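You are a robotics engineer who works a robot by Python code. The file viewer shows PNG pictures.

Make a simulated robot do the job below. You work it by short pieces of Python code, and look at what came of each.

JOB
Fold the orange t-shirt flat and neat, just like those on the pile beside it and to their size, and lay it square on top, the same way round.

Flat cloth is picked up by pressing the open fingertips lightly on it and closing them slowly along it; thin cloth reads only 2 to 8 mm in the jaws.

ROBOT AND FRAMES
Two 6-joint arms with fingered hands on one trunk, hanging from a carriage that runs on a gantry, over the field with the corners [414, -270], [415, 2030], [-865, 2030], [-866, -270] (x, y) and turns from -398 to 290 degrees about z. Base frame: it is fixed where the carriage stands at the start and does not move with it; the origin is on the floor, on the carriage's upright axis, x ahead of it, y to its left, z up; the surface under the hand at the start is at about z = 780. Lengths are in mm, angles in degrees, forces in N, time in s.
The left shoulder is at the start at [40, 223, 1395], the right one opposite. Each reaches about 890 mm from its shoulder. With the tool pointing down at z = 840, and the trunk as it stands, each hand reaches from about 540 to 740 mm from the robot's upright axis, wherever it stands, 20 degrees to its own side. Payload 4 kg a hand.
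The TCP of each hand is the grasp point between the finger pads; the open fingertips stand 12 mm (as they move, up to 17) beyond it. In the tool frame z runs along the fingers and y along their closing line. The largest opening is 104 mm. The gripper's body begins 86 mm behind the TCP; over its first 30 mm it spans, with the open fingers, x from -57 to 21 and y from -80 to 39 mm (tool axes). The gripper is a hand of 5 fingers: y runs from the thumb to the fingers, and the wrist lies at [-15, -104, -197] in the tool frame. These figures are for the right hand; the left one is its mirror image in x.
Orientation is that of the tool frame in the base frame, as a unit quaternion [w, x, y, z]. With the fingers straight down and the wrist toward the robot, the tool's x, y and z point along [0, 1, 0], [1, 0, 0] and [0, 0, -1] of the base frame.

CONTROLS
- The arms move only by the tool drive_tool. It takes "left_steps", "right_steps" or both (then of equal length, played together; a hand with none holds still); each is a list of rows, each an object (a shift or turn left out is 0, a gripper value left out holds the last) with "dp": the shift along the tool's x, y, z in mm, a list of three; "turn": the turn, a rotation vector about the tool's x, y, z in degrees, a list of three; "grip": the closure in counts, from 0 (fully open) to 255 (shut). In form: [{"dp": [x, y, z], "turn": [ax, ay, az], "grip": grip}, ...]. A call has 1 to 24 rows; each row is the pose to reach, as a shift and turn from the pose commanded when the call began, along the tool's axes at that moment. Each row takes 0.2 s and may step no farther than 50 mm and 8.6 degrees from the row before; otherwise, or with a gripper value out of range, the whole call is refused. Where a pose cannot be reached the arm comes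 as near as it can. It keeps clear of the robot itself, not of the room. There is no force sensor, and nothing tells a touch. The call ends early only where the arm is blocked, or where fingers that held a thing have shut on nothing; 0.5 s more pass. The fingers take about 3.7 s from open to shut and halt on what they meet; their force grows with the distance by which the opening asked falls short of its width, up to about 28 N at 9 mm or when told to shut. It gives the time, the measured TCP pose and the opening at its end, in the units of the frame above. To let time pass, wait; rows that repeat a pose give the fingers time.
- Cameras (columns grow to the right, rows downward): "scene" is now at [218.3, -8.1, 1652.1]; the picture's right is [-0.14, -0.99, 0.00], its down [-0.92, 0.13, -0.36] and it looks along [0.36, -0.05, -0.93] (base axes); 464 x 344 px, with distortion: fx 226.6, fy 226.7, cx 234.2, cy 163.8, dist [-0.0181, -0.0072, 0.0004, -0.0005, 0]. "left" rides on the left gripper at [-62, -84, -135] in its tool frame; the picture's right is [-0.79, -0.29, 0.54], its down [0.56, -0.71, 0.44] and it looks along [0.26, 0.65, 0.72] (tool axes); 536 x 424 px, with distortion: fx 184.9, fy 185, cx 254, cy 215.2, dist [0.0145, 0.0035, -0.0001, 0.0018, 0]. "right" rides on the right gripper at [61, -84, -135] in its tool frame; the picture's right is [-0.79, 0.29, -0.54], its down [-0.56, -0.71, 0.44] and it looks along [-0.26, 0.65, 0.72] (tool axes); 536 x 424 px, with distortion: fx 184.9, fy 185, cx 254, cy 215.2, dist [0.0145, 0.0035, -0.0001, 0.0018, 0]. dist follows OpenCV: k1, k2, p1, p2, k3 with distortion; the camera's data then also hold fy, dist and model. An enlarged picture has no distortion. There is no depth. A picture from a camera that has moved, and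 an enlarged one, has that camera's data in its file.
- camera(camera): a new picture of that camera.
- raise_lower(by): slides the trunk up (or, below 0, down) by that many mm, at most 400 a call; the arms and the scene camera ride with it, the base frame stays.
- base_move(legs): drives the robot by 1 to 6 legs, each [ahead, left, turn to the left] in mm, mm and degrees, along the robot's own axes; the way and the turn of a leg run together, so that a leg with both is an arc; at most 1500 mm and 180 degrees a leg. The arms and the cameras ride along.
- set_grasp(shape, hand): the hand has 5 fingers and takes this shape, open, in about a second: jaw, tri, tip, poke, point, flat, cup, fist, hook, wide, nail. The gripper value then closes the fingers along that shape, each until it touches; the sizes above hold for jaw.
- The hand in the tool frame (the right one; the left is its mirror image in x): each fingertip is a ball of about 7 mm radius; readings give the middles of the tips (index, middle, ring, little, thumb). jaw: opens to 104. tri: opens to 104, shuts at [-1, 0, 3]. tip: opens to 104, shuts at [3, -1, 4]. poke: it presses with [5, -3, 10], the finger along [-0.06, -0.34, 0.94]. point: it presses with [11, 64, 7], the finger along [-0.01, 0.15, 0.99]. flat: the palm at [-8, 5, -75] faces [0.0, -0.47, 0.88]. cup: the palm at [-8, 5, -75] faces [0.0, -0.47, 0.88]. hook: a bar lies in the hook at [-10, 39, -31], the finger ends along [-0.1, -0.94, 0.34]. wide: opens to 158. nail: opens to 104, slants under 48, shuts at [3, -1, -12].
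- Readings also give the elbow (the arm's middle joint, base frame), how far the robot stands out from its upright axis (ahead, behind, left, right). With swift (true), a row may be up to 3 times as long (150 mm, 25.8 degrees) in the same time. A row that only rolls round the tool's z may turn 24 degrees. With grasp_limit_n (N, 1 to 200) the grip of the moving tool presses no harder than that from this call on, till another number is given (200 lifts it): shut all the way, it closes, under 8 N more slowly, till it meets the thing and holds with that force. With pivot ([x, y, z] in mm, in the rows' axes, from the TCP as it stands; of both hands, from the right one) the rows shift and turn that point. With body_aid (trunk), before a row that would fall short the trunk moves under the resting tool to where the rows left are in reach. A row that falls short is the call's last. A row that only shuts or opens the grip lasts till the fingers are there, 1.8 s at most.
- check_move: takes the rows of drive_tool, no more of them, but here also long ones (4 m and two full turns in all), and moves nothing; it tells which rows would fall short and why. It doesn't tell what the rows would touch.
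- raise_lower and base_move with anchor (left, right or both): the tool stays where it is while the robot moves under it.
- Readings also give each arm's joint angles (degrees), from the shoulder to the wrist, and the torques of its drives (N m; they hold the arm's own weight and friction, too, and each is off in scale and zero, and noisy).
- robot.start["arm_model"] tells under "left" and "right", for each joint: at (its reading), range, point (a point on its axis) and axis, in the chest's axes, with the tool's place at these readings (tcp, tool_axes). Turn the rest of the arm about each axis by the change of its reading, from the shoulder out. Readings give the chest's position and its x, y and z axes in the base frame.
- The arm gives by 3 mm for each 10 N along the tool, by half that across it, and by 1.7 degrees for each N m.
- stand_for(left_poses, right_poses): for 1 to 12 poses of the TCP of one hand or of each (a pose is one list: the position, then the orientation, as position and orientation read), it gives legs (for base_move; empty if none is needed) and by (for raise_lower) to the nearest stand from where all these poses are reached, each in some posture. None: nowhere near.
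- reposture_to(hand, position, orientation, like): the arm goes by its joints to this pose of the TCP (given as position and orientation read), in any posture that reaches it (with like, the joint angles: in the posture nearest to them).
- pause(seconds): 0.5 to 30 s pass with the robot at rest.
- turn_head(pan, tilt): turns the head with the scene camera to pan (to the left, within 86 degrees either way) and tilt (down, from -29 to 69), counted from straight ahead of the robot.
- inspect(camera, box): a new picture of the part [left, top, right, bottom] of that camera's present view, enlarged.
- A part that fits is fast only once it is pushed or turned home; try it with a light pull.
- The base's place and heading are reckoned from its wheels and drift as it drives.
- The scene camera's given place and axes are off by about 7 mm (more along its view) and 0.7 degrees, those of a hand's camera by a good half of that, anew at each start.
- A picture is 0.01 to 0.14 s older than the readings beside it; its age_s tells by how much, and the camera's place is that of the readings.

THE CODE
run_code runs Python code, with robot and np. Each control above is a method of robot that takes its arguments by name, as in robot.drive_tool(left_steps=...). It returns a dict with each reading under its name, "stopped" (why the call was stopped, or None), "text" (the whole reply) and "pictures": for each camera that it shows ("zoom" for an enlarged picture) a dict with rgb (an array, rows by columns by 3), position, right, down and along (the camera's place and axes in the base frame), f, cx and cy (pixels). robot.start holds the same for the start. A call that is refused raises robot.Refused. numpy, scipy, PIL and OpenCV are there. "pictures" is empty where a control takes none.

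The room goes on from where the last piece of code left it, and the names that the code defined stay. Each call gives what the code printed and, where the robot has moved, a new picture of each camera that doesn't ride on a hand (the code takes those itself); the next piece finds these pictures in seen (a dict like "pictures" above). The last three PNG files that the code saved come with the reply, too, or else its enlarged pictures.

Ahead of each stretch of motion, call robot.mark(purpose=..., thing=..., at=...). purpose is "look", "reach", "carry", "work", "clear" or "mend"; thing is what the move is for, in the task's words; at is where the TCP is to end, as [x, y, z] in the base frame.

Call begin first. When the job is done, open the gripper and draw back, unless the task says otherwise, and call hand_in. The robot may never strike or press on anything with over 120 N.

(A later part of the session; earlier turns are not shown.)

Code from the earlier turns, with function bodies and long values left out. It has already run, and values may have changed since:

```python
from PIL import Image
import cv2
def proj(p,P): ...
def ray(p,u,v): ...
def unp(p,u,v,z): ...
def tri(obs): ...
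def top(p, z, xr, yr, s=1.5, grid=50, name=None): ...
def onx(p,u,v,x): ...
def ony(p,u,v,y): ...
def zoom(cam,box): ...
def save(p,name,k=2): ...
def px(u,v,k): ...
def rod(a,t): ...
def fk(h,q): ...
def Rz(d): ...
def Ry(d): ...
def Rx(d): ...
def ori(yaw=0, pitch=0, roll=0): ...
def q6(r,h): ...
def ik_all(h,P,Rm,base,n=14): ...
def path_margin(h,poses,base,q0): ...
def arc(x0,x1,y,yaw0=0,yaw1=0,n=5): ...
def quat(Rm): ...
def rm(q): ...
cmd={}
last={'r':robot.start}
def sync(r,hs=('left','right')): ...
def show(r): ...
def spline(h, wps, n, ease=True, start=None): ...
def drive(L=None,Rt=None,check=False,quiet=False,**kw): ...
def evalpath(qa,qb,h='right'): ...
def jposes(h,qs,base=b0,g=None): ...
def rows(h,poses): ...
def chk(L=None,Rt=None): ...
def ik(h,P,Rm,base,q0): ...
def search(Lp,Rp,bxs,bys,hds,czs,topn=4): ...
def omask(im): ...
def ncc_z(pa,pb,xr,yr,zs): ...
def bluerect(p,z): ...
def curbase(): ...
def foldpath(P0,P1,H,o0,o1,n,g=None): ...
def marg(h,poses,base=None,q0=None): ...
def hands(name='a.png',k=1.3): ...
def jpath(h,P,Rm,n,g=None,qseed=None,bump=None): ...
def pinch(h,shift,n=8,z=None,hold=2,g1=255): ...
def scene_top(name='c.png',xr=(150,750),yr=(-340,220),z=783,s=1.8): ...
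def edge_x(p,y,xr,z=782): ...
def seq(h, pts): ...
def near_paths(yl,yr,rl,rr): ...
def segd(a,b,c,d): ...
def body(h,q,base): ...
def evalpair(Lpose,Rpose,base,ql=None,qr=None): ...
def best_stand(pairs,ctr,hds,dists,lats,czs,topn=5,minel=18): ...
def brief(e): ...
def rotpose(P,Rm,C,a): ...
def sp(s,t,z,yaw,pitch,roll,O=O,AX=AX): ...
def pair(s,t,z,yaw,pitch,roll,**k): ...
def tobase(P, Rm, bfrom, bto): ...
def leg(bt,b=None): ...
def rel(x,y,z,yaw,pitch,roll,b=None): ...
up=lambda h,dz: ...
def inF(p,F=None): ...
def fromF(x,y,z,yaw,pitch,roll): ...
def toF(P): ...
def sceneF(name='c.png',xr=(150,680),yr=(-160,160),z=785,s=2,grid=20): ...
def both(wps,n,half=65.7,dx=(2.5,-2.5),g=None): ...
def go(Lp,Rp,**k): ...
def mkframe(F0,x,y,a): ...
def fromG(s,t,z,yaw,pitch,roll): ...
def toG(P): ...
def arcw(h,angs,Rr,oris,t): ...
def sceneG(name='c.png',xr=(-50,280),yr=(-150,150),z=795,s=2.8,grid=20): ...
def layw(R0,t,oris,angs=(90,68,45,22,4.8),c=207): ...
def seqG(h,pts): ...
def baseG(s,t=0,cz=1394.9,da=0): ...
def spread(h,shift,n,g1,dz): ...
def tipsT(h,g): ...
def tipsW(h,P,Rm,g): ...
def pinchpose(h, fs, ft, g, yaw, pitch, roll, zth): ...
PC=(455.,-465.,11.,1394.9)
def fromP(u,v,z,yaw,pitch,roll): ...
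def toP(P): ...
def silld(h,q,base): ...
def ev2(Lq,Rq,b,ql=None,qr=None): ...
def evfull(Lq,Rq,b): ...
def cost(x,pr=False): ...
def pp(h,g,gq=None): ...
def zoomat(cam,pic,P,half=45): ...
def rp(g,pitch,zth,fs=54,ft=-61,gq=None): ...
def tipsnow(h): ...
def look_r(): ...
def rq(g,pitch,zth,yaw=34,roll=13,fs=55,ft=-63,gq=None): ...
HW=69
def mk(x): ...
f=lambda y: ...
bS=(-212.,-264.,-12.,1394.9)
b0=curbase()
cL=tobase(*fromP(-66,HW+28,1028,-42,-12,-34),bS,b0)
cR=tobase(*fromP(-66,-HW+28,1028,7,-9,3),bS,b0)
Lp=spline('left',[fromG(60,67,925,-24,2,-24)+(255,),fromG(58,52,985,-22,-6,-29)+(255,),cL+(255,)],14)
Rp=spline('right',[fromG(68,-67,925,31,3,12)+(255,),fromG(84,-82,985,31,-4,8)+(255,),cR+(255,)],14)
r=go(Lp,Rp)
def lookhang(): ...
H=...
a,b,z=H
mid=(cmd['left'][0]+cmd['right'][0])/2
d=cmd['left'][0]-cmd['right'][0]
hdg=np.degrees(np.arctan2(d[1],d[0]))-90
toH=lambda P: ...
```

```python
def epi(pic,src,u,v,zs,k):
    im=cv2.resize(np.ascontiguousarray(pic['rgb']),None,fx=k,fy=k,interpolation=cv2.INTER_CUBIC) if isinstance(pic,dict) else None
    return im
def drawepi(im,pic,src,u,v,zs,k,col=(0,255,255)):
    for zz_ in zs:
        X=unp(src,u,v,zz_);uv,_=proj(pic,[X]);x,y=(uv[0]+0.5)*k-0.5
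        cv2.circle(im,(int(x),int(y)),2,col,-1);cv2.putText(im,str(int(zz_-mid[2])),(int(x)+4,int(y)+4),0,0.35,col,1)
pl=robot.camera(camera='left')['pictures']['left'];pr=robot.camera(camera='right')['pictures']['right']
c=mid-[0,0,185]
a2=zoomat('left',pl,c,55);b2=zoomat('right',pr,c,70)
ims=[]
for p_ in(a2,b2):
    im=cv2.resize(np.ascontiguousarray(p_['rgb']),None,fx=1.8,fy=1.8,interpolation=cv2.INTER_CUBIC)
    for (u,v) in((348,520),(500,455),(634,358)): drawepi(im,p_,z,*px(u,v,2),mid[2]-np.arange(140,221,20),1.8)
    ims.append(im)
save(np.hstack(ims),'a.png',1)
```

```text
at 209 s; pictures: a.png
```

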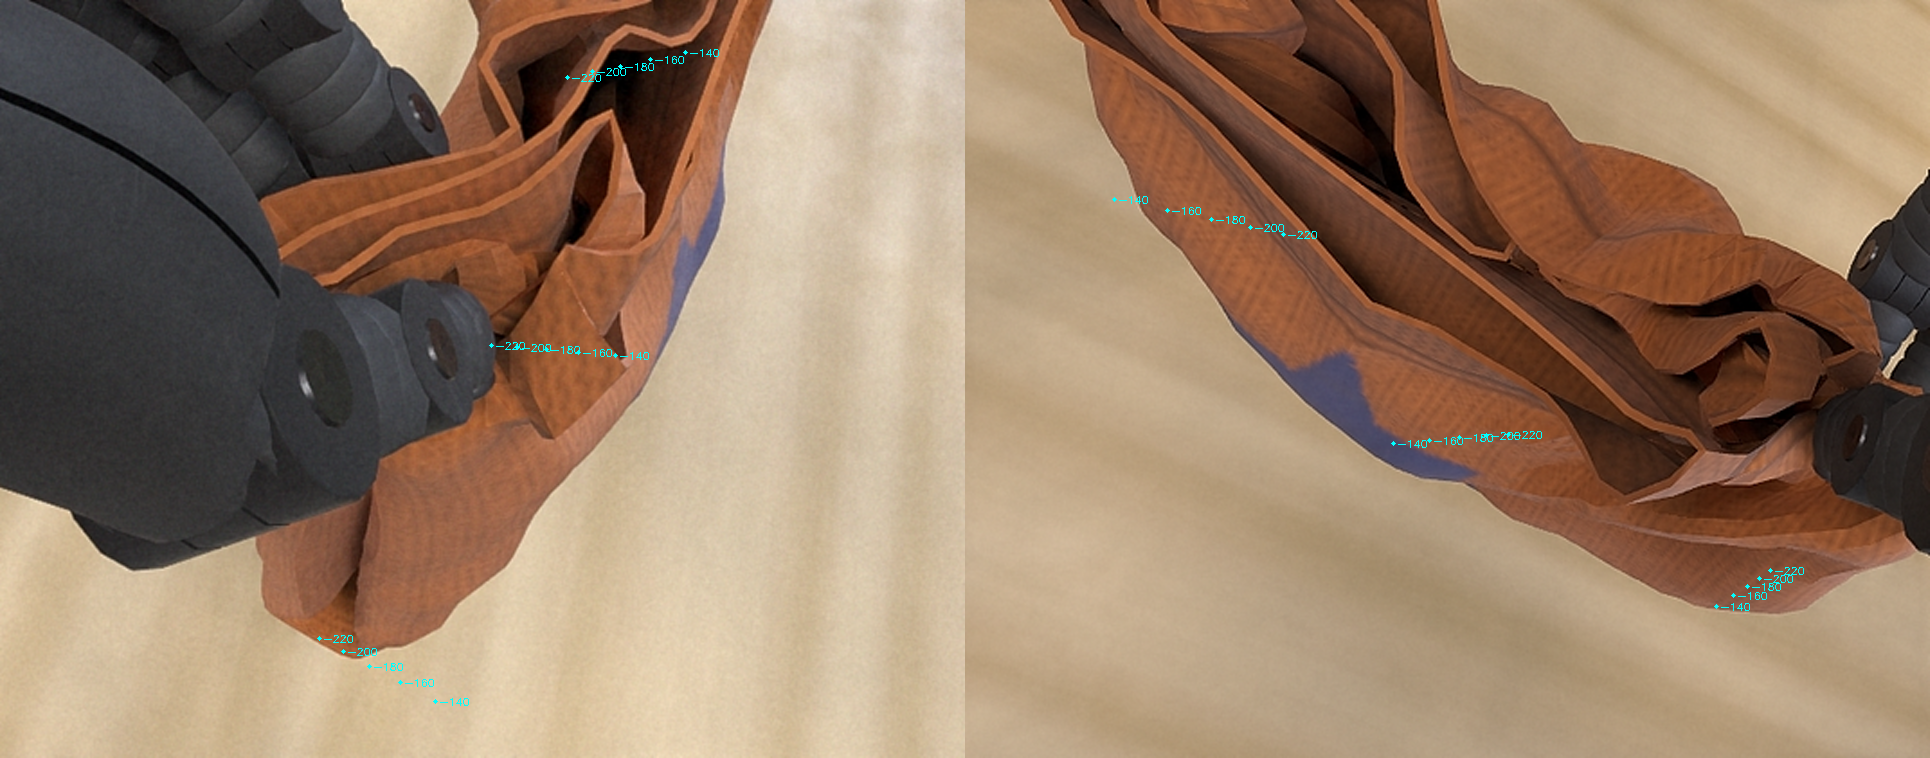

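```python
def hangview(pic,s0=0,name='c.png',k=3):
    mid=(cmd['left'][0]+cmd['right'][0])/2;d=cmd['left'][0]-cmd['right'][0];hdg=np.degrees(np.arctan2(d[1],d[0]))-90
    T=140-np.arange(280*k)/k;Z=60-np.arange(300*k)/k;ZZ,TT=np.meshgrid(Z,T,indexing='ij')
    P=np.stack([np.full_like(TT,s0),TT,ZZ],-1)@Rz(hdg).T+mid
    uv,_=proj(pic,P);im=cv2.remap(np.ascontiguousarray(pic['rgb']),uv[...,0].astype('f4'),uv[...,1].astype('f4'),cv2.INTER_CUBIC)
    ov=im.copy()
    for t in range(-120,140,20): cv2.line(ov,((140-t)*k,0),((140-t)*k,300*k),(255,255,255),1);cv2.putText(im,str(t),((140-t)*k+2,12),0,0.4,(0,0,0),1)
    for zz_ in range(-220,60,20): cv2.line(ov,(0,(60-zz_)*k),(280*k,(60-zz_)*k),(255,255,255),1);cv2.putText(im,str(zz_),(2,(60-zz_)*k-2),0,0.4,(0,0,0),1)
    im=cv2.addWeighted(im,0.75,ov,0.25,0)
    if name:Image.fromarray(im).save(name)
    return im
im=hangview(z,0,None)
zi=cv2.resize(np.ascontiguousarray(z['rgb']),None,fx=2.586,fy=2.586,interpolation=cv2.INTER_CUBIC)
for h in cmd:
    for w in tipsnow(h):
        uv,_=proj(z,[w]);cv2.circle(zi,tuple(((uv[0]+.5)*2.586-.5).round().astype(int).tolist()),3,(0,255,0),-1)
save(np.hstack([im,zi[:900]]) if zi.shape[0]>=900 else im,'c.png',0.9)
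```

```text
at 209 s; pictures: c.png
```

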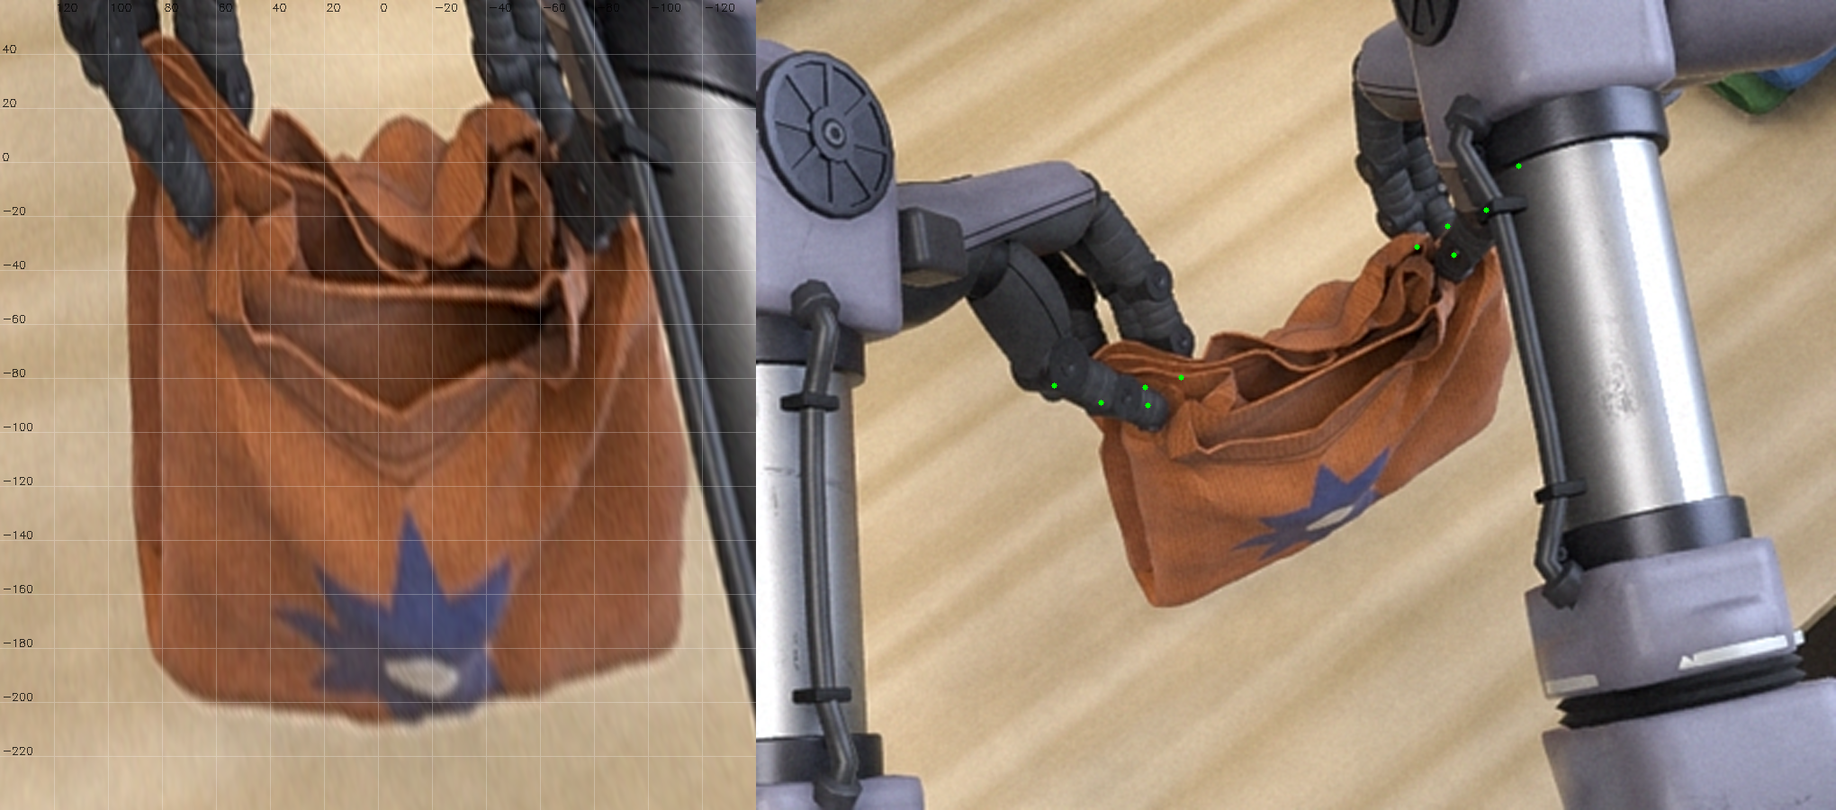

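```python
Lp=spline('left',[(cmd['left'][0]+[0,0,30],cmd['left'][1],255)],3);Rp=spline('right',[(cmd['right'][0]+[0,0,22],cmd['right'][1],255)],3)
b0=curbase()
# clearance along the base path
lg=leg(bS);print(lg)
for f in np.linspace(0,1,6):
    th=lg[2]*f;dd=np.array(lg[:2])*f
    if abs(th)>1e-3: dd=dd*np.sin(np.radians(th)/2)/(np.radians(th)/2)
    xy=np.array(b0[:2])+Rz(b0[2]+th/2)[:2,:2]@dd;b=(xy[0],xy[1],b0[2]+th,b0[3])
    e=ev2(tobase(*Lp[-1][:2],b0,b),tobase(*Rp[-1][:2],b0,b),b,q6(last['r'],'left'),q6(last['r'],'right'));print(np.round(b),{k:e[k] for k in('ml','mr','wall','shelf','sill')})
robot.mark(purpose='carry',thing='orange t-shirt',at=[float(v) for v in tobase(*Lp[-1][:2],b0,bS)[0]])
r=go(Lp,Rp,quiet=True)
if r:
    r=robot.base_move(legs=[leg(bS)]);sync(r);show(r);print(r['text'][:300])
    H=lookhang();print([toP(cmd[h][0]) for h in cmd])
```

```text
[230.4628634447332, -636.3121176999848, 22.332063592612457]
[-174.  407.  -34. 1395.] {'ml': 3.3, 'mr': 9.1, 'wall': 371, 'shelf': 104, 'sill': 498}
[-202.  275.  -30. 1395.] {'ml': 3.3, 'mr': 9.1, 'wall': 386, 'shelf': 116, 'sill': 409}
[-221.  141.  -25. 1395.] {'ml': 3.3, 'mr': 9.1, 'wall': 331, 'shelf': 123, 'sill': 324}
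[-228.    6.  -21. 1395.] {'ml': 3.3, 'mr': 9.1, 'wall': 233, 'shelf': 124, 'sill': 248}
[-225. -129.  -16. 1395.] {'ml': 3.3, 'mr': 9.1, 'wall': 138, 'shelf': 118, 'sill': 192}
[-212. -264.  -12. 1395.] {'ml': 3.3, 'mr': 9.1, 'wall': 45, 'shelf': 107, 'sill': 149}
3.3 8.9
t 214.0 stopped None base [-223.7, -270.5, -11.9] chest [-224.0, -269.2, 1394.9]
left [359.3, -386.3, 1057.7] dev [0. 0. 0.] gap 5.9 q [38.5, -15.7, 0.0, 76.6, 23.3, -94.1, 2.8] 
   tq [20.22, -5.08, -3.0, 7.2, -0.05, 0.34, 0.17] tips [[-7.8, 13.7, 4.0], [10.2, 12.1, 3.8], [25.8, 2.8, -0.3], [44.2, 5.8, -11.4], [-0.7, -3.0, 0.7]]
right [386.1, -521.8, 1049.9] dev [0. 0. 0.] gap 5.5 q [44.0, -12.5, 0.0, 69.8, 4.0, -89.4, -21.4] 
   tq [19.81, -2.15, -0.32, 8.03, -0.59, 0.6, -0.03] tips [[6.1, 10.2, 3.7], [-10.0, 10.4, 3.1], [-26.0, 4.7, 0.1], [-43.8, 6.1, -11.9], [-0.5, -4.9, 1.0]]
time: 214.0
left_position: [359.3, -386.3, 1057.7]
left_orientation: [0.058, 0.842, 0.444, -0.302]
left_finger_gap: 5.9
left_shape: jaw
left_fingertips: [[-7.8, 13.7, 4.0], [10.2, 12.1, 3.8], [25.8, 2.8, -0.3], [44.2, 5.8, -11.4], [-0.7, -3.0, 0.7]]
left_joint angles: [38.5, -15.7, 0.0, 76.6, 23.3, 
[array([ -78.9,   95.5, 1057.7]), array([ -78.5,  -42.6, 1049.9])]
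at 215 s; pictures: scene, a.png, c.png
```

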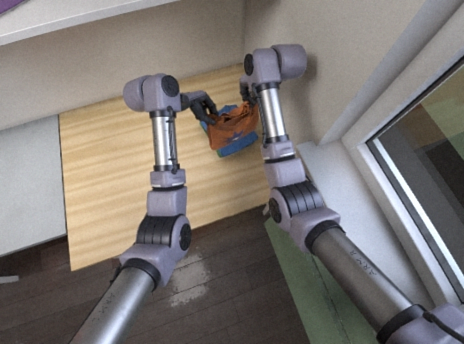

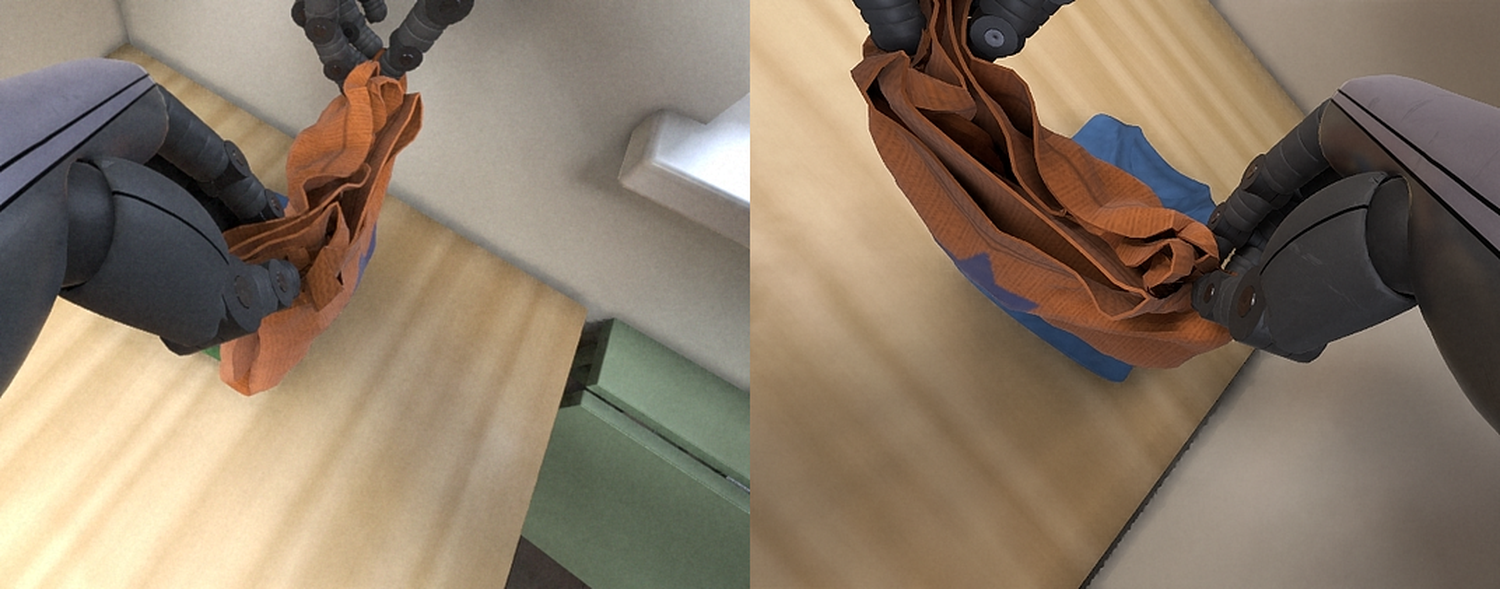

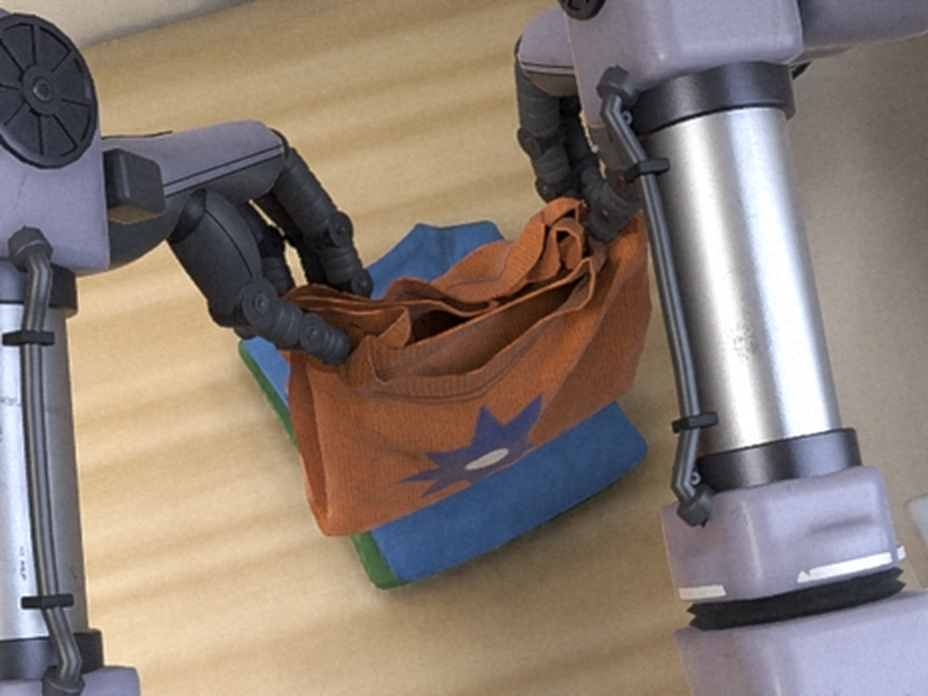

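```python
zA=H[2];bA=H[1]
def sceneP(name='c.png',xr=(-160,160),yr=(-140,140),z=816,s=2.8,grid=20):
    p=inF(robot.camera(camera='scene')['pictures']['scene'],PC)
    uv,_=proj(p,[[x,y,z] for x in xr for y in yr]);lo=np.clip(uv.min(0),0,[464,344]);hi=np.clip(uv.max(0),0,[464,344])
    zz=inF(zoom('scene',[int(lo[0]),int(lo[1]),int(hi[0]),int(hi[1])]),PC);return zz,top(zz,z,xr,yr,s,grid=grid,name=name)
zPA,imA=sceneP(None);imR=top(inF(bA,PC),816,(-160,160),(-140,140),2.8,grid=20)
save(np.hstack([imA,imR]),'b.png',1)
b=curbase()
for cz in(1300,1240,1210):
    bb=(b[0],b[1],b[2],cz);e=evfull(cmd['left'],cmd['right'],bb);print(cz,{k:np.round(v,1 if np.ndim(v)==0 else 0).tolist() for k,v in e.items()})
    for (u,zz_,a) in((-102,1008,(-42,-14,-38,6,-10,0)),(-25,935,(-40,-4,-28,6,2,0)),(75,840,(-35,14,-20,5,20,0)),(118,840,(-33,22,-19,0,34,-5))):
        e=evfull(fromP(u,HW,zz_,*a[:3]),fromP(u,-HW,zz_,*a[3:]),bb);print('   ',u,{k:np.round(v,1 if np.ndim(v)==0 else 0).tolist() for k,v in e.items()})
```

```text
1300 {'el': 0.0, 'er': 0.0, 'ml': 4.8, 'mr': 9.9, 'gap': 76.7, 'wall': 41.5, 'sill': 101.8, 'ql': [45.0, -17.0, 83.0, 24.0, -105.0, 10.0], 'qr': [51.0, -13.0, 75.0, 4.0, -101.0, -19.0]}
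    -102 {'el': 0.0, 'er': 0.0, 'ml': 1.1, 'mr': 11.2, 'gap': 75.9, 'wall': 23.3, 'sill': 77.9, 'ql': [41.0, -19.0, 79.0, 25.0, -99.0, 8.0], 'qr': [45.0, -11.0, 78.0, 3.0, -99.0, -22.0]}
    -25 {'el': 0.0, 'er': 0.0, 'ml': 4.2, 'mr': 12.4, 'gap': 79.1, 'wall': 25.6, 'sill': 74.0, 'ql': [42.0, -16.0, 64.0, 17.0, -76.0, -0.0], 'qr': [46.0, -10.0, 60.0, 8.0, -70.0, -24.0]}
    75 {'el': 0.0, 'er': 41.3, 'ml': 10.6, 'mr': 2.4, 'gap': 101.5, 'wall': 33.0, 'sill': 73.7, 'ql': [52.0, -12.0, 25.0, 21.0, -28.0, -10.0], 'qr': [64.0, -8.0, 4.0, 33.0, -18.0, -45.0]}
    118 {'el': 27.0, 'er': 56.1, 'ml': 8.9, 'mr': 13.9, 'gap': 77.5, 'wall': 70.8, 'sill': 65.2, 'ql': [58.0, -11.0, 11.0, 24.0, -10.0, -12.0], 'qr': [59.0, -8.0, 16.0, 75.0, -8.0, -88.0]}
1240 {'el': 0.0, 'er': 0.0, 'ml': 4.1, 'mr': 7.5, 'gap': 76.7, 'wall': 41.5, 'sill': 82.4, 'ql': [50.0, -17.0, 85.0, 25.0, -111.0, 15.0], 'qr': [57.0, -13.0, 76.0, 5.0, -108.0, -17.0]}
    -102 {'el': 0.0, 'er': 0.0, 'ml': 2.3, 'mr': 8.9, 'gap': 75.9, 'wall': 23.3, 'sill': 61.6, 'ql': [46.0, -20.0, 82.0, 25.0, -106.0, 13.0], 'qr': [51.0, -11.0, 80.0, 3.0, -106.0, -20.0]}
    -25 {'el': 0.0, 'er': 0.0, 'ml': 4.3, 'mr': 12.5, 'gap': 79.1, 'wall': 25.6, 'sill': 56.7, 'ql': [45.0, -17.0, 70.0, 16.0, -85.0, 3.0], 'qr': [49.0, -10.0, 66.0, 8.0, -79.0, -22.0]}
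    75 {'el': 0.0, 'er': 14.7, 'ml': 8.4, 'mr': 11.3, 'gap': 88.5, 'wall': 31.4, 'sill': 58.3, 'ql': [46.0, -14.0, 46.0, 12.0, -43.0, -2.0], 'qr': [65.0, -8.0, 13.0, 31.0, -27.0, -42.0]}
    118 {'el': 0.0, 'er': 27.9, 'ml': 10.7, 'mr': 8.9, 'gap': 76.9, 'wall': 64.7, 'sill': 58.5, 'ql': [52.0, -12.0, 32.0, 15.0, -25.0, -4.0], 'qr': [65.0, -9.0, 11.0, 64.0, -10.0, -76.0]}
1210 {'el': 0.0, 'er': 0.0, 'ml': 1.6, 'mr': 4.8, 'gap': 76.7, 'wall': 41.4, 'sill': 74.6, 'ql': [54.0, -17.0, 85.0, 26.0, -113.0, 17.0], 'qr': [60.0, -13.0, 75.0, 6.0, -110.0, -16.0]}
    -102 {'el': 0.0, 'er': 0.0, 'ml': 3.1, 'mr': 5.8, 'gap': 75.9, 'wall': 23.3, 'sill': 56.2, 'ql': [48.0, -20.0, 83.0, 26.0, -109.0, 15.0], 'qr': [54.0, -11.0, 80.0, 3.0, -109.0, -20.0]}
    -25 {'el': 0.0, 'er': 0.0, 'ml': 4.8, 'mr': 12.4, 'gap': 79.1, 'wall': 25.6, 'sill': 53.7, 'ql': [47.0, -18.0, 72.0, 15.0, -88.0, 5.0], 'qr': [51.0, -11.0, 68.0, 7.0, -83.0, -21.0]}
    75 {'el': 0.0, 'er': 0.0, 'ml': 7.6, 'mr': 14.1, 'gap': 85.1, 'wall': 31.5, 'sill': 49.4, 'ql': [45.0, -14.0, 52.0, 10.0, -48.0, -0.0], 'qr': [62.0, -9.0, 23.0, 26.0, -34.0, -37.0]}
    118 {'el': 0.0, 'er': 16.4, 'ml': 10.1, 'mr': 7.1, 'gap': 81.5, 'wall': 61.2, 'sill': 58.2, 'ql': [50.0, -13.0, 41.0, 11.0, -32.0, -0.0], 'qr': [67.0, -10.0, 9.0, 52.0, -10.0, -64.0]}
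at 215 s; pictures: b.png
```

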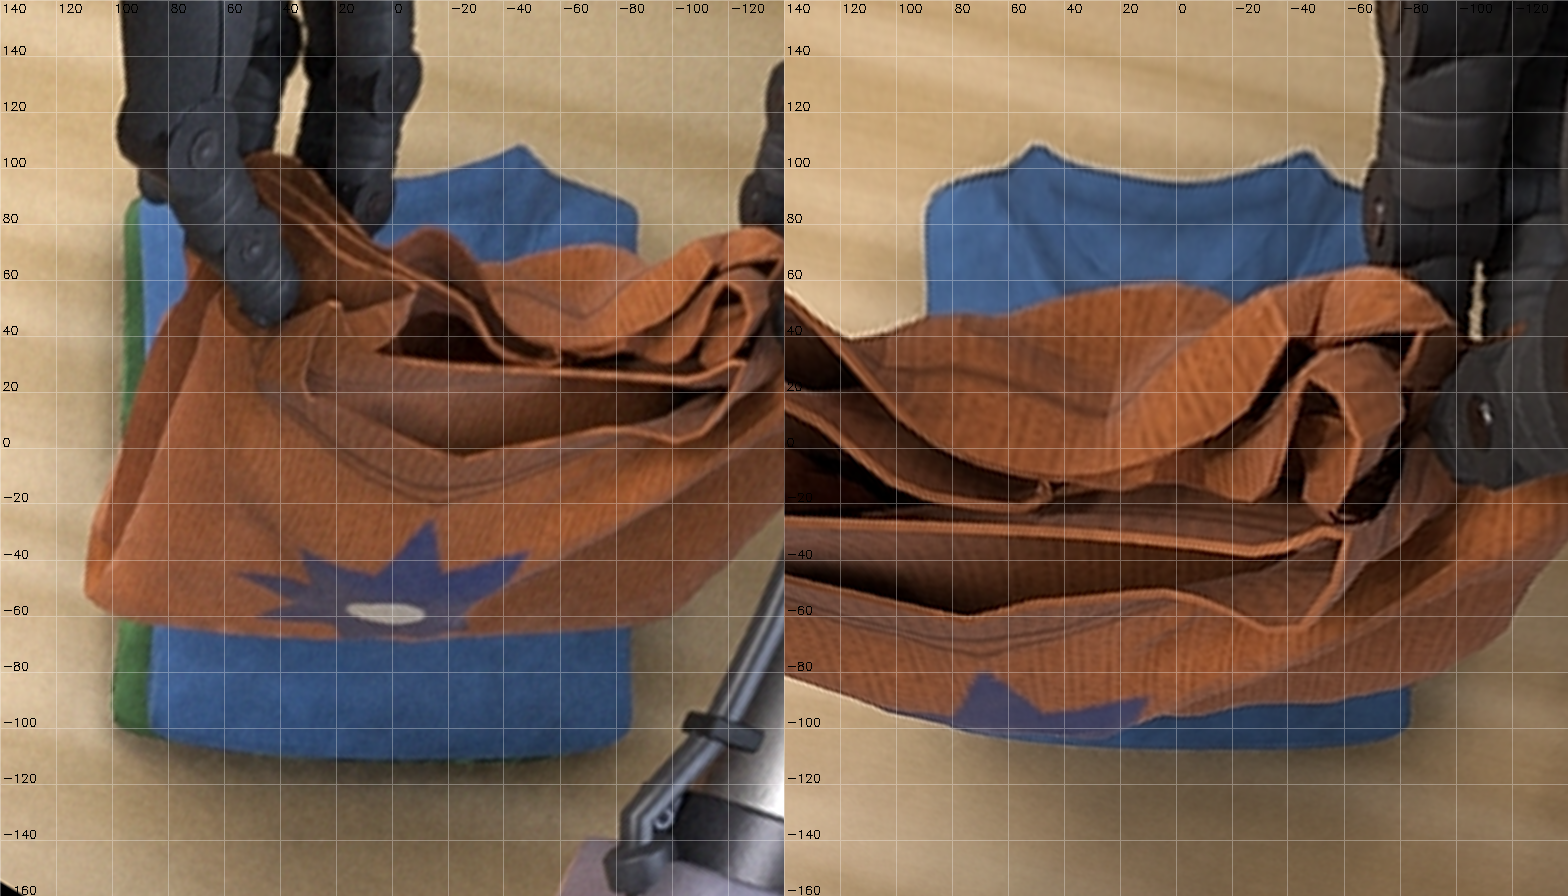

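```python
print(zPA['position'],inF(bA,PC)['position'])
im1=top(zPA,868,(-160,40),(-120,160),3.2,grid=20);im2=top(inF(bA,PC),868,(-160,40),(-120,160),3.2,grid=20);save(np.hstack([im1,im2]),'b.png',1)
b=curbase()
for (u,zz_,a) in((-100,1012,(-42,-16,-40,6,-10,0)),(-100,1012,(-44,-20,-40,6,-10,0)),(-52,985,(-40,-6,-32,6,0,0)),(-4,948,(-38,5,-25,6,10,0)),(-4,948,(-38,10,-25,6,18,0)),(40,899,(-36,18,-22,6,25,0))):
    e=evfull(fromP(u,HW+10,zz_,*a[:3]),fromP(u,-HW+10,zz_,*a[3:]),b);print('   ',u,{k:np.round(v,1 if np.ndim(v)==0 else 0).tolist() for k,v in e.items()})
```

```text
[-431.2  229.2 1652.5] [-146.2    3.6 1199.4]
    -100 {'el': 0.0, 'er': 0.0, 'ml': 3.7, 'mr': 7.9, 'gap': 75.5, 'wall': 33.5, 'sill': 127.7, 'ql': [38.0, -15.0, 67.0, 29.0, -90.0, 1.0], 'qr': [39.0, -11.0, 72.0, 2.0, -86.0, -23.0]}
    -100 {'el': 0.0, 'er': 0.0, 'ml': 6.4, 'mr': 7.9, 'gap': 73.2, 'wall': 33.5, 'sill': 127.7, 'ql': [43.0, -14.0, 59.0, 31.0, -92.0, -2.0], 'qr': [39.0, -11.0, 72.0, 2.0, -86.0, -23.0]}
    -52 {'el': 0.0, 'er': 0.0, 'ml': 3.1, 'mr': 9.1, 'gap': 79.2, 'wall': 32.2, 'sill': 125.9, 'ql': [37.0, -15.0, 65.0, 22.0, -75.0, -2.0], 'qr': [40.0, -10.0, 63.0, 7.0, -70.0, -25.0]}
    -4 {'el': 0.0, 'er': 0.0, 'ml': 3.1, 'mr': 12.0, 'gap': 82.4, 'wall': 31.8, 'sill': 107.3, 'ql': [36.0, -15.0, 58.0, 17.0, -56.0, -5.0], 'qr': [44.0, -9.0, 47.0, 15.0, -49.0, -31.0]}
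    -4 {'el': 0.0, 'er': 0.0, 'ml': 0.9, 'mr': 10.7, 'gap': 84.6, 'wall': 25.1, 'sill': 76.2, 'ql': [33.0, -15.0, 62.0, 17.0, -52.0, -6.0], 'qr': [39.0, -8.0, 54.0, 22.0, -44.0, -36.0]}
    40 {'el': 0.0, 'er': 18.8, 'ml': 6.2, 'mr': 9.4, 'gap': 93.4, 'wall': 31.4, 'sill': 59.2, 'ql': [39.0, -13.0, 41.0, 24.0, -28.0, -14.0], 'qr': [57.0, -6.0, 11.0, 60.0, -19.0, -72.0]}
at 215 s; pictures: b.png
```

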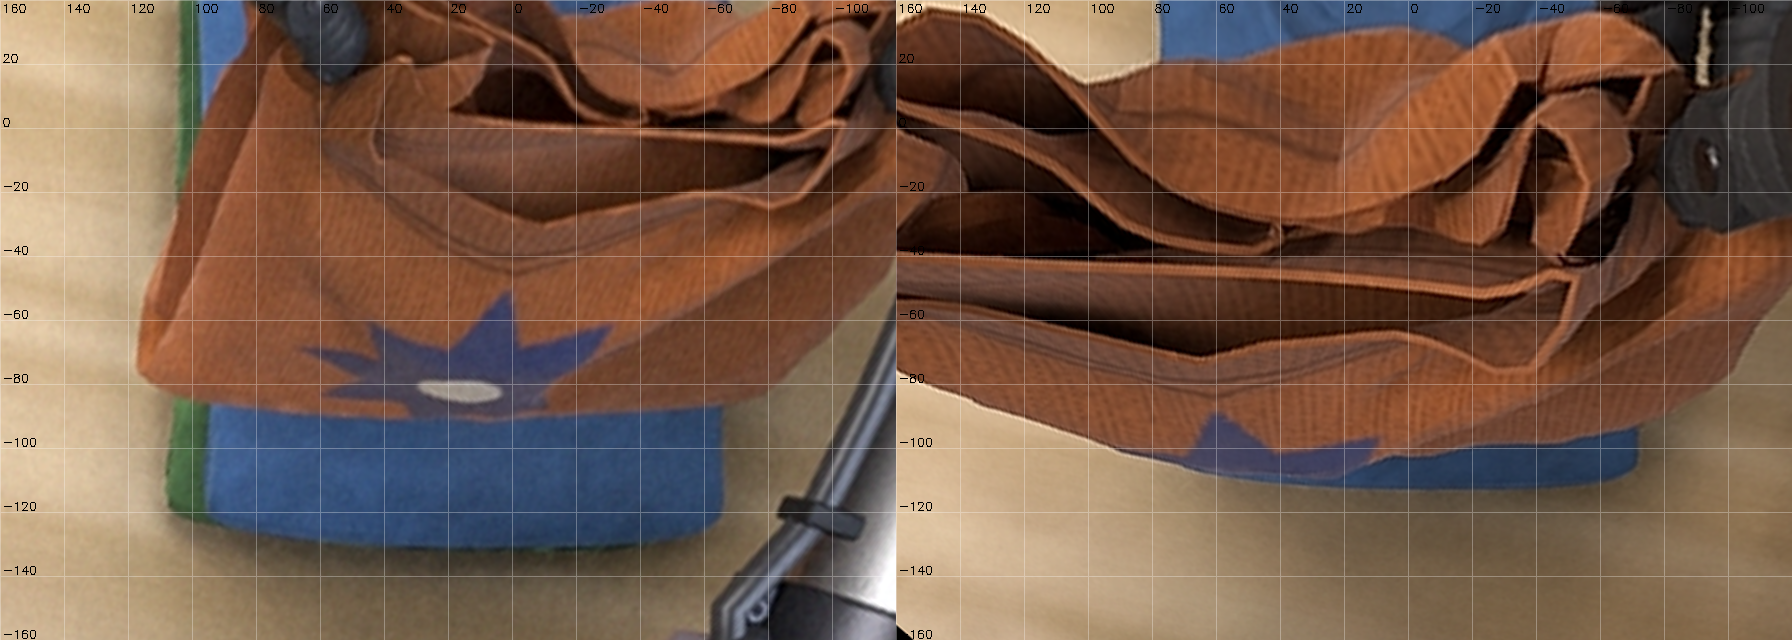

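```python
V0=8
def pair(u,z,aL,aR,dz=8,du=0,v0=None,hw=69,g=255):
    v0=V0 if v0 is None else v0
    return fromP(u+du/2,v0+hw,z+dz/2,*aL)+(g,),fromP(u-du/2,v0-hw,z-dz/2,*aR)+(g,)
a_,b_=pair(-98,1008,(-43,-17,-39),(6,-9,1))
m1,m2=pair(-92,1030,(-42.5,-15,-37),(6.5,-9,2),v0=13)
Lp=spline('left',[m1,a_],6);Rp=spline('right',[m2,b_],6)
robot.mark(purpose='carry',thing='orange t-shirt',at=[float(v) for v in Lp[-1][0]])
r=go(Lp,Rp)
def lookP(z=820):
    global zP,hL,hR
    zP,im=sceneP('c.png',z=z)
    hL=zoom('left',[170,130,430,390]);hR=zoom('right',[80,130,340,390]);save(np.hstack([hL['rgb'],hR['rgb']]),'a.png',1.4)
if r: lookP()
```

```text
3.0 8.6
t 216.7 stopped None base [-223.7, -270.9, -11.9] chest [-223.9, -269.5, 1394.9]
left [344.0, -408.1, 1011.8] dev [-0.1  0.  -0.2] gap 5.9 q [39.9, -15.2, 0.0, 64.5, 28.9, -90.0, -0.6] 
   tq [20.63, -5.69, -3.08, 7.39, 0.03, 0.1, 0.17] tips [[-7.8, 13.7, 4.0], [10.2, 12.1, 3.8], [25.8, 2.8, -0.3], [44.2, 5.8, -11.4], [-0.7, -3.0, 0.7]]
right [370.3, -543.8, 1004.0] dev [-0.1 -0.2  0. ] gap 5.5 q [38.7, -10.6, 0.0, 71.0, 3.5, -84.7, -23.2] 
   tq [19.47, -1.81, -0.23, 8.16, -0.66, 0.59, -0.03] tips [[6.1, 10.2, 3.7], [-10.0, 10.4, 3.1], [-26.0, 4.7, 0.1], [-43.8, 6.1, -11.9], [-0.5, -4.9, 1.0]]
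at 217 s; pictures: scene, c.png, a.png
```

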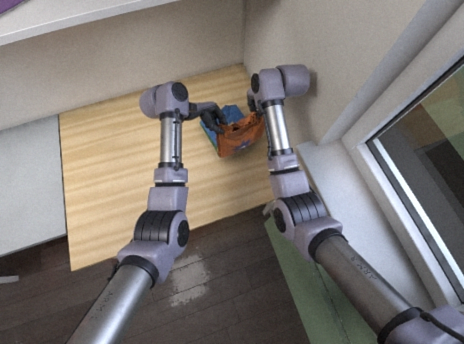

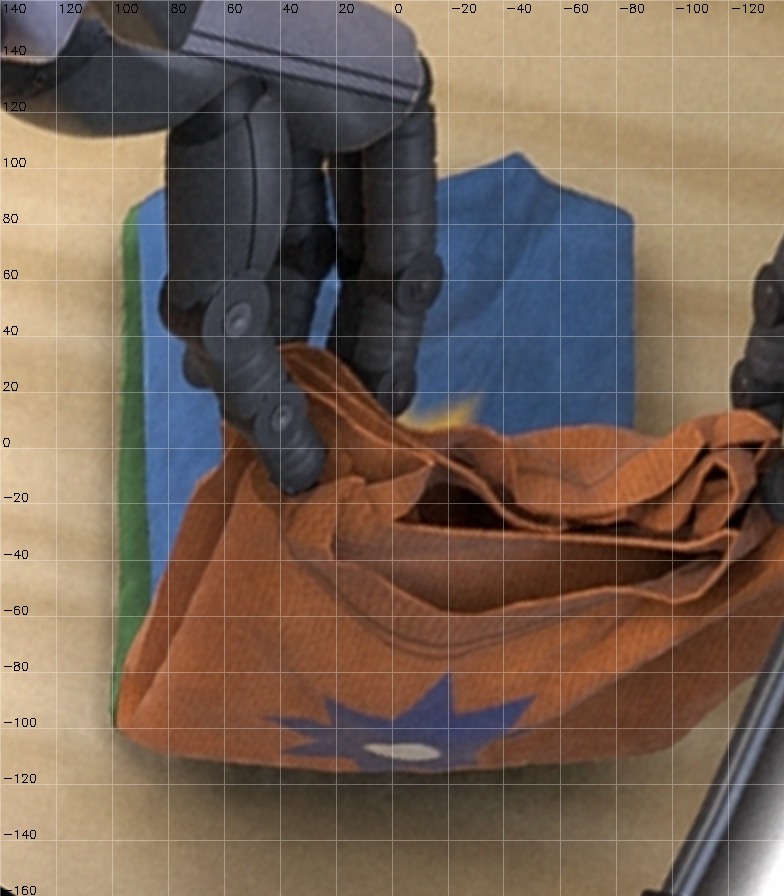

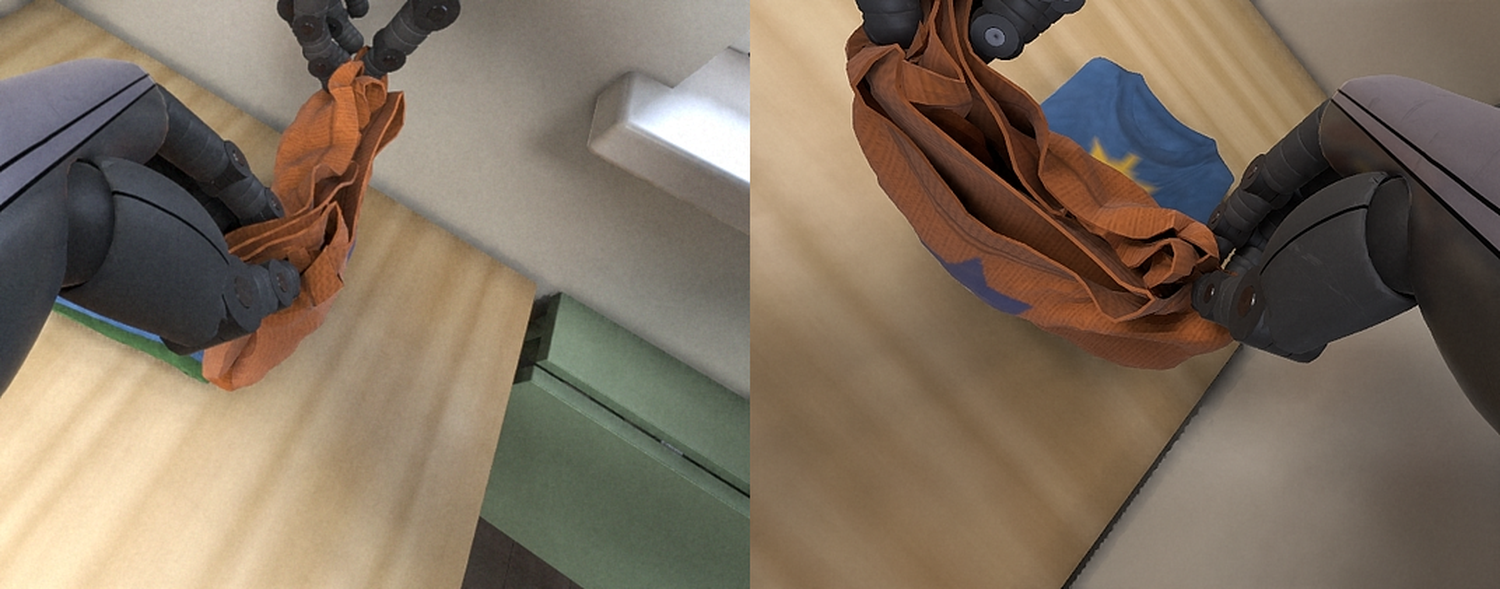

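```python
ps=robot.camera(camera='scene')['pictures']['scene'];pl=robot.camera(camera='left')['pictures']['left'];pr=robot.camera(camera='right')['pictures']['right']
c=fromP(-98,80,820,0,0,0)[0]
zs=zoomat('scene',ps,c,16);zl=zoomat('left',pl,c,36)
A=cv2.resize(np.ascontiguousarray(zs['rgb']),None,fx=2,fy=2,interpolation=cv2.INTER_CUBIC);B=cv2.resize(np.ascontiguousarray(zl['rgb']),None,fx=2,fy=2,interpolation=cv2.INTER_CUBIC)
save(A,'a.png',1);save(B,'b.png',1);print(A.shape,B.shape,inF(zl,PC)['position'])
```

```text
(696, 928, 3) (842, 1072, 3) [ -94.3  140.3 1169.5]
at 217 s; pictures: a.png, b.png
```

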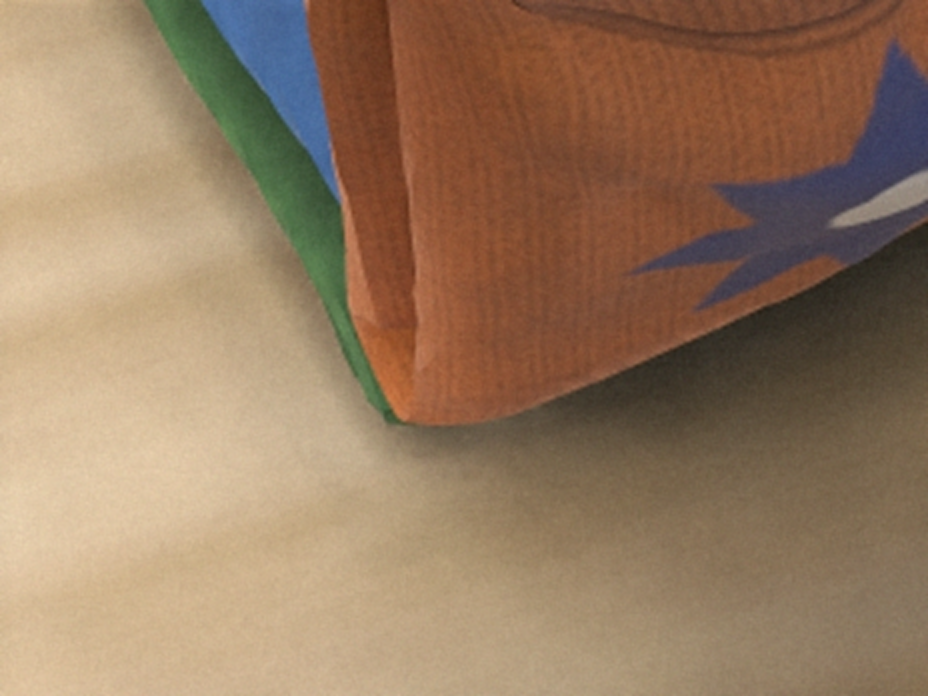

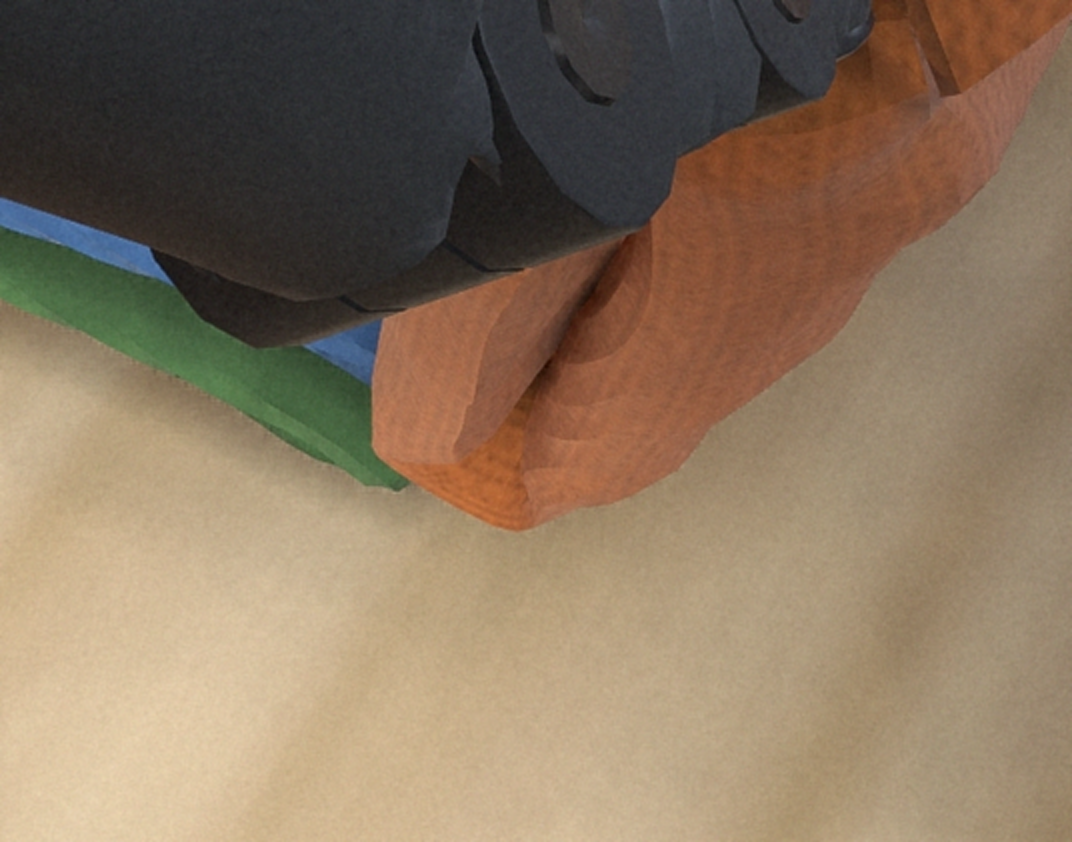

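```python
for nm,s_,l_ in(('U near tip',(408,421),(521,530)),('U far/left',(352,316),(378,452)),('inner',(415,329),(458,462)),('green corner',(388,421),(370,486)),('green corner2',(403,423),(402,490))):
    X,e=tri([(zs,*px(*s_,2)),(zl,*px(*l_,2))]);print(nm,toP(X).round(1),np.round(e,1))
```

```text
U near tip [-101.4   95.3  820.1] [1.4 1.4]
U far/left [-77.6  93.7 820.1] [1.6 1.6]
inner [-89.3  89.1 828.3] [1.1 1.1]
green corner [-76.   90.1 761.2] [0.7 0.7]
green corner2 [-81.6  89.5 770.6] [0.4 0.4]
at 217 s; pictures: none, as the robot has not moved
```

```python
w=[pair(-105,1006,(-44,-20,-40),(6,-10,1)),pair(-103,998,(-44,-19,-40),(6,-9,1)),pair(-84,992,(-43,-14,-37),(6,-6,1)),pair(-60,982,(-41,-9,-33),(6,-2,0),dz=7,du=2),pair(-34,966,(-40,-3,-30),(6,3,0),dz=6,du=4),pair(-11,946,(-39,3,-27),(6,8,0),dz=5,du=5)]
Lp=spline('left',[x[0] for x in w],16);Rp=spline('right',[x[1] for x in w],16)
print(marg('left',Lp),marg('right',Rp));print([toP(p[0]).round().tolist() for p in Lp[:6]])
print([ev2(a[:2],b[:2],curbase(),q6(last['r'],'left'),q6(last['r'],'right'))['wall'] for a,b in zip(Lp,Rp)])
robot.mark(purpose='carry',thing='orange t-shirt',at=[float(v) for v in Lp[-1][0]])
r=go(Lp,Rp)
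if r: lookP(825)
```

```text
[4.5 5.1 5.5 5.1 4.9 4.7 4.5 4.2 4.2 4.4 4.5 4.5 4.5 4.5 4.5 4.5] [ 8.3  8.2  8.2  8.3  8.7  8.9  9.   9.2  9.5  9.9 10.3 10.6 11.  11.3 11.6 11.8]
[[-102.0, 77.0, 1012.0], [-105.0, 77.0, 1011.0], [-104.0, 77.0, 1004.0], [-99.0, 77.0, 1000.0], [-91.0, 77.0, 998.0], [-81.0, 77.0, 995.0]]
[27, 27, 26, 26, 27, 28, 29, 31, 31, 30, 30, 30, 30, 30, 30, 30]
4.2 8.2
t 221.0 stopped None base [-223.7, -270.9, -11.9] chest [-224.1, -269.4, 1394.9]
left [431.7, -391.3, 948.4] dev [-0.3 -0.3 -0.1] gap 6.2 q [37.8, -14.1, 0.0, 56.0, 19.9, -58.1, -6.1] 
   tq [20.49, -4.8, -3.03, 7.76, -0.31, 0.59, 0.18] tips [[-7.8, 13.7, 4.0], [10.2, 12.1, 3.8], [25.8, 2.8, -0.3], [44.2, 5.8, -11.4], [-0.7, -3.0, 0.7]]
right [453.7, -527.6, 944.1] dev [ 0.3 -0.1  0.6] gap 5.5 q [43.4, -9.3, 0.0, 47.9, 13.7, -50.9, -29.8] 
   tq [20.11, -1.7, -0.27, 8.88, -0.62, 0.83, 0.02] tips [[6.1, 10.2, 3.7], [-10.0, 10.4, 3.1], [-26.0, 4.7, 0.1], [-43.8, 6.1, -11.9], [-0.5, -4.9, 1.0]]
at 222 s; pictures: scene, c.png, a.png
```

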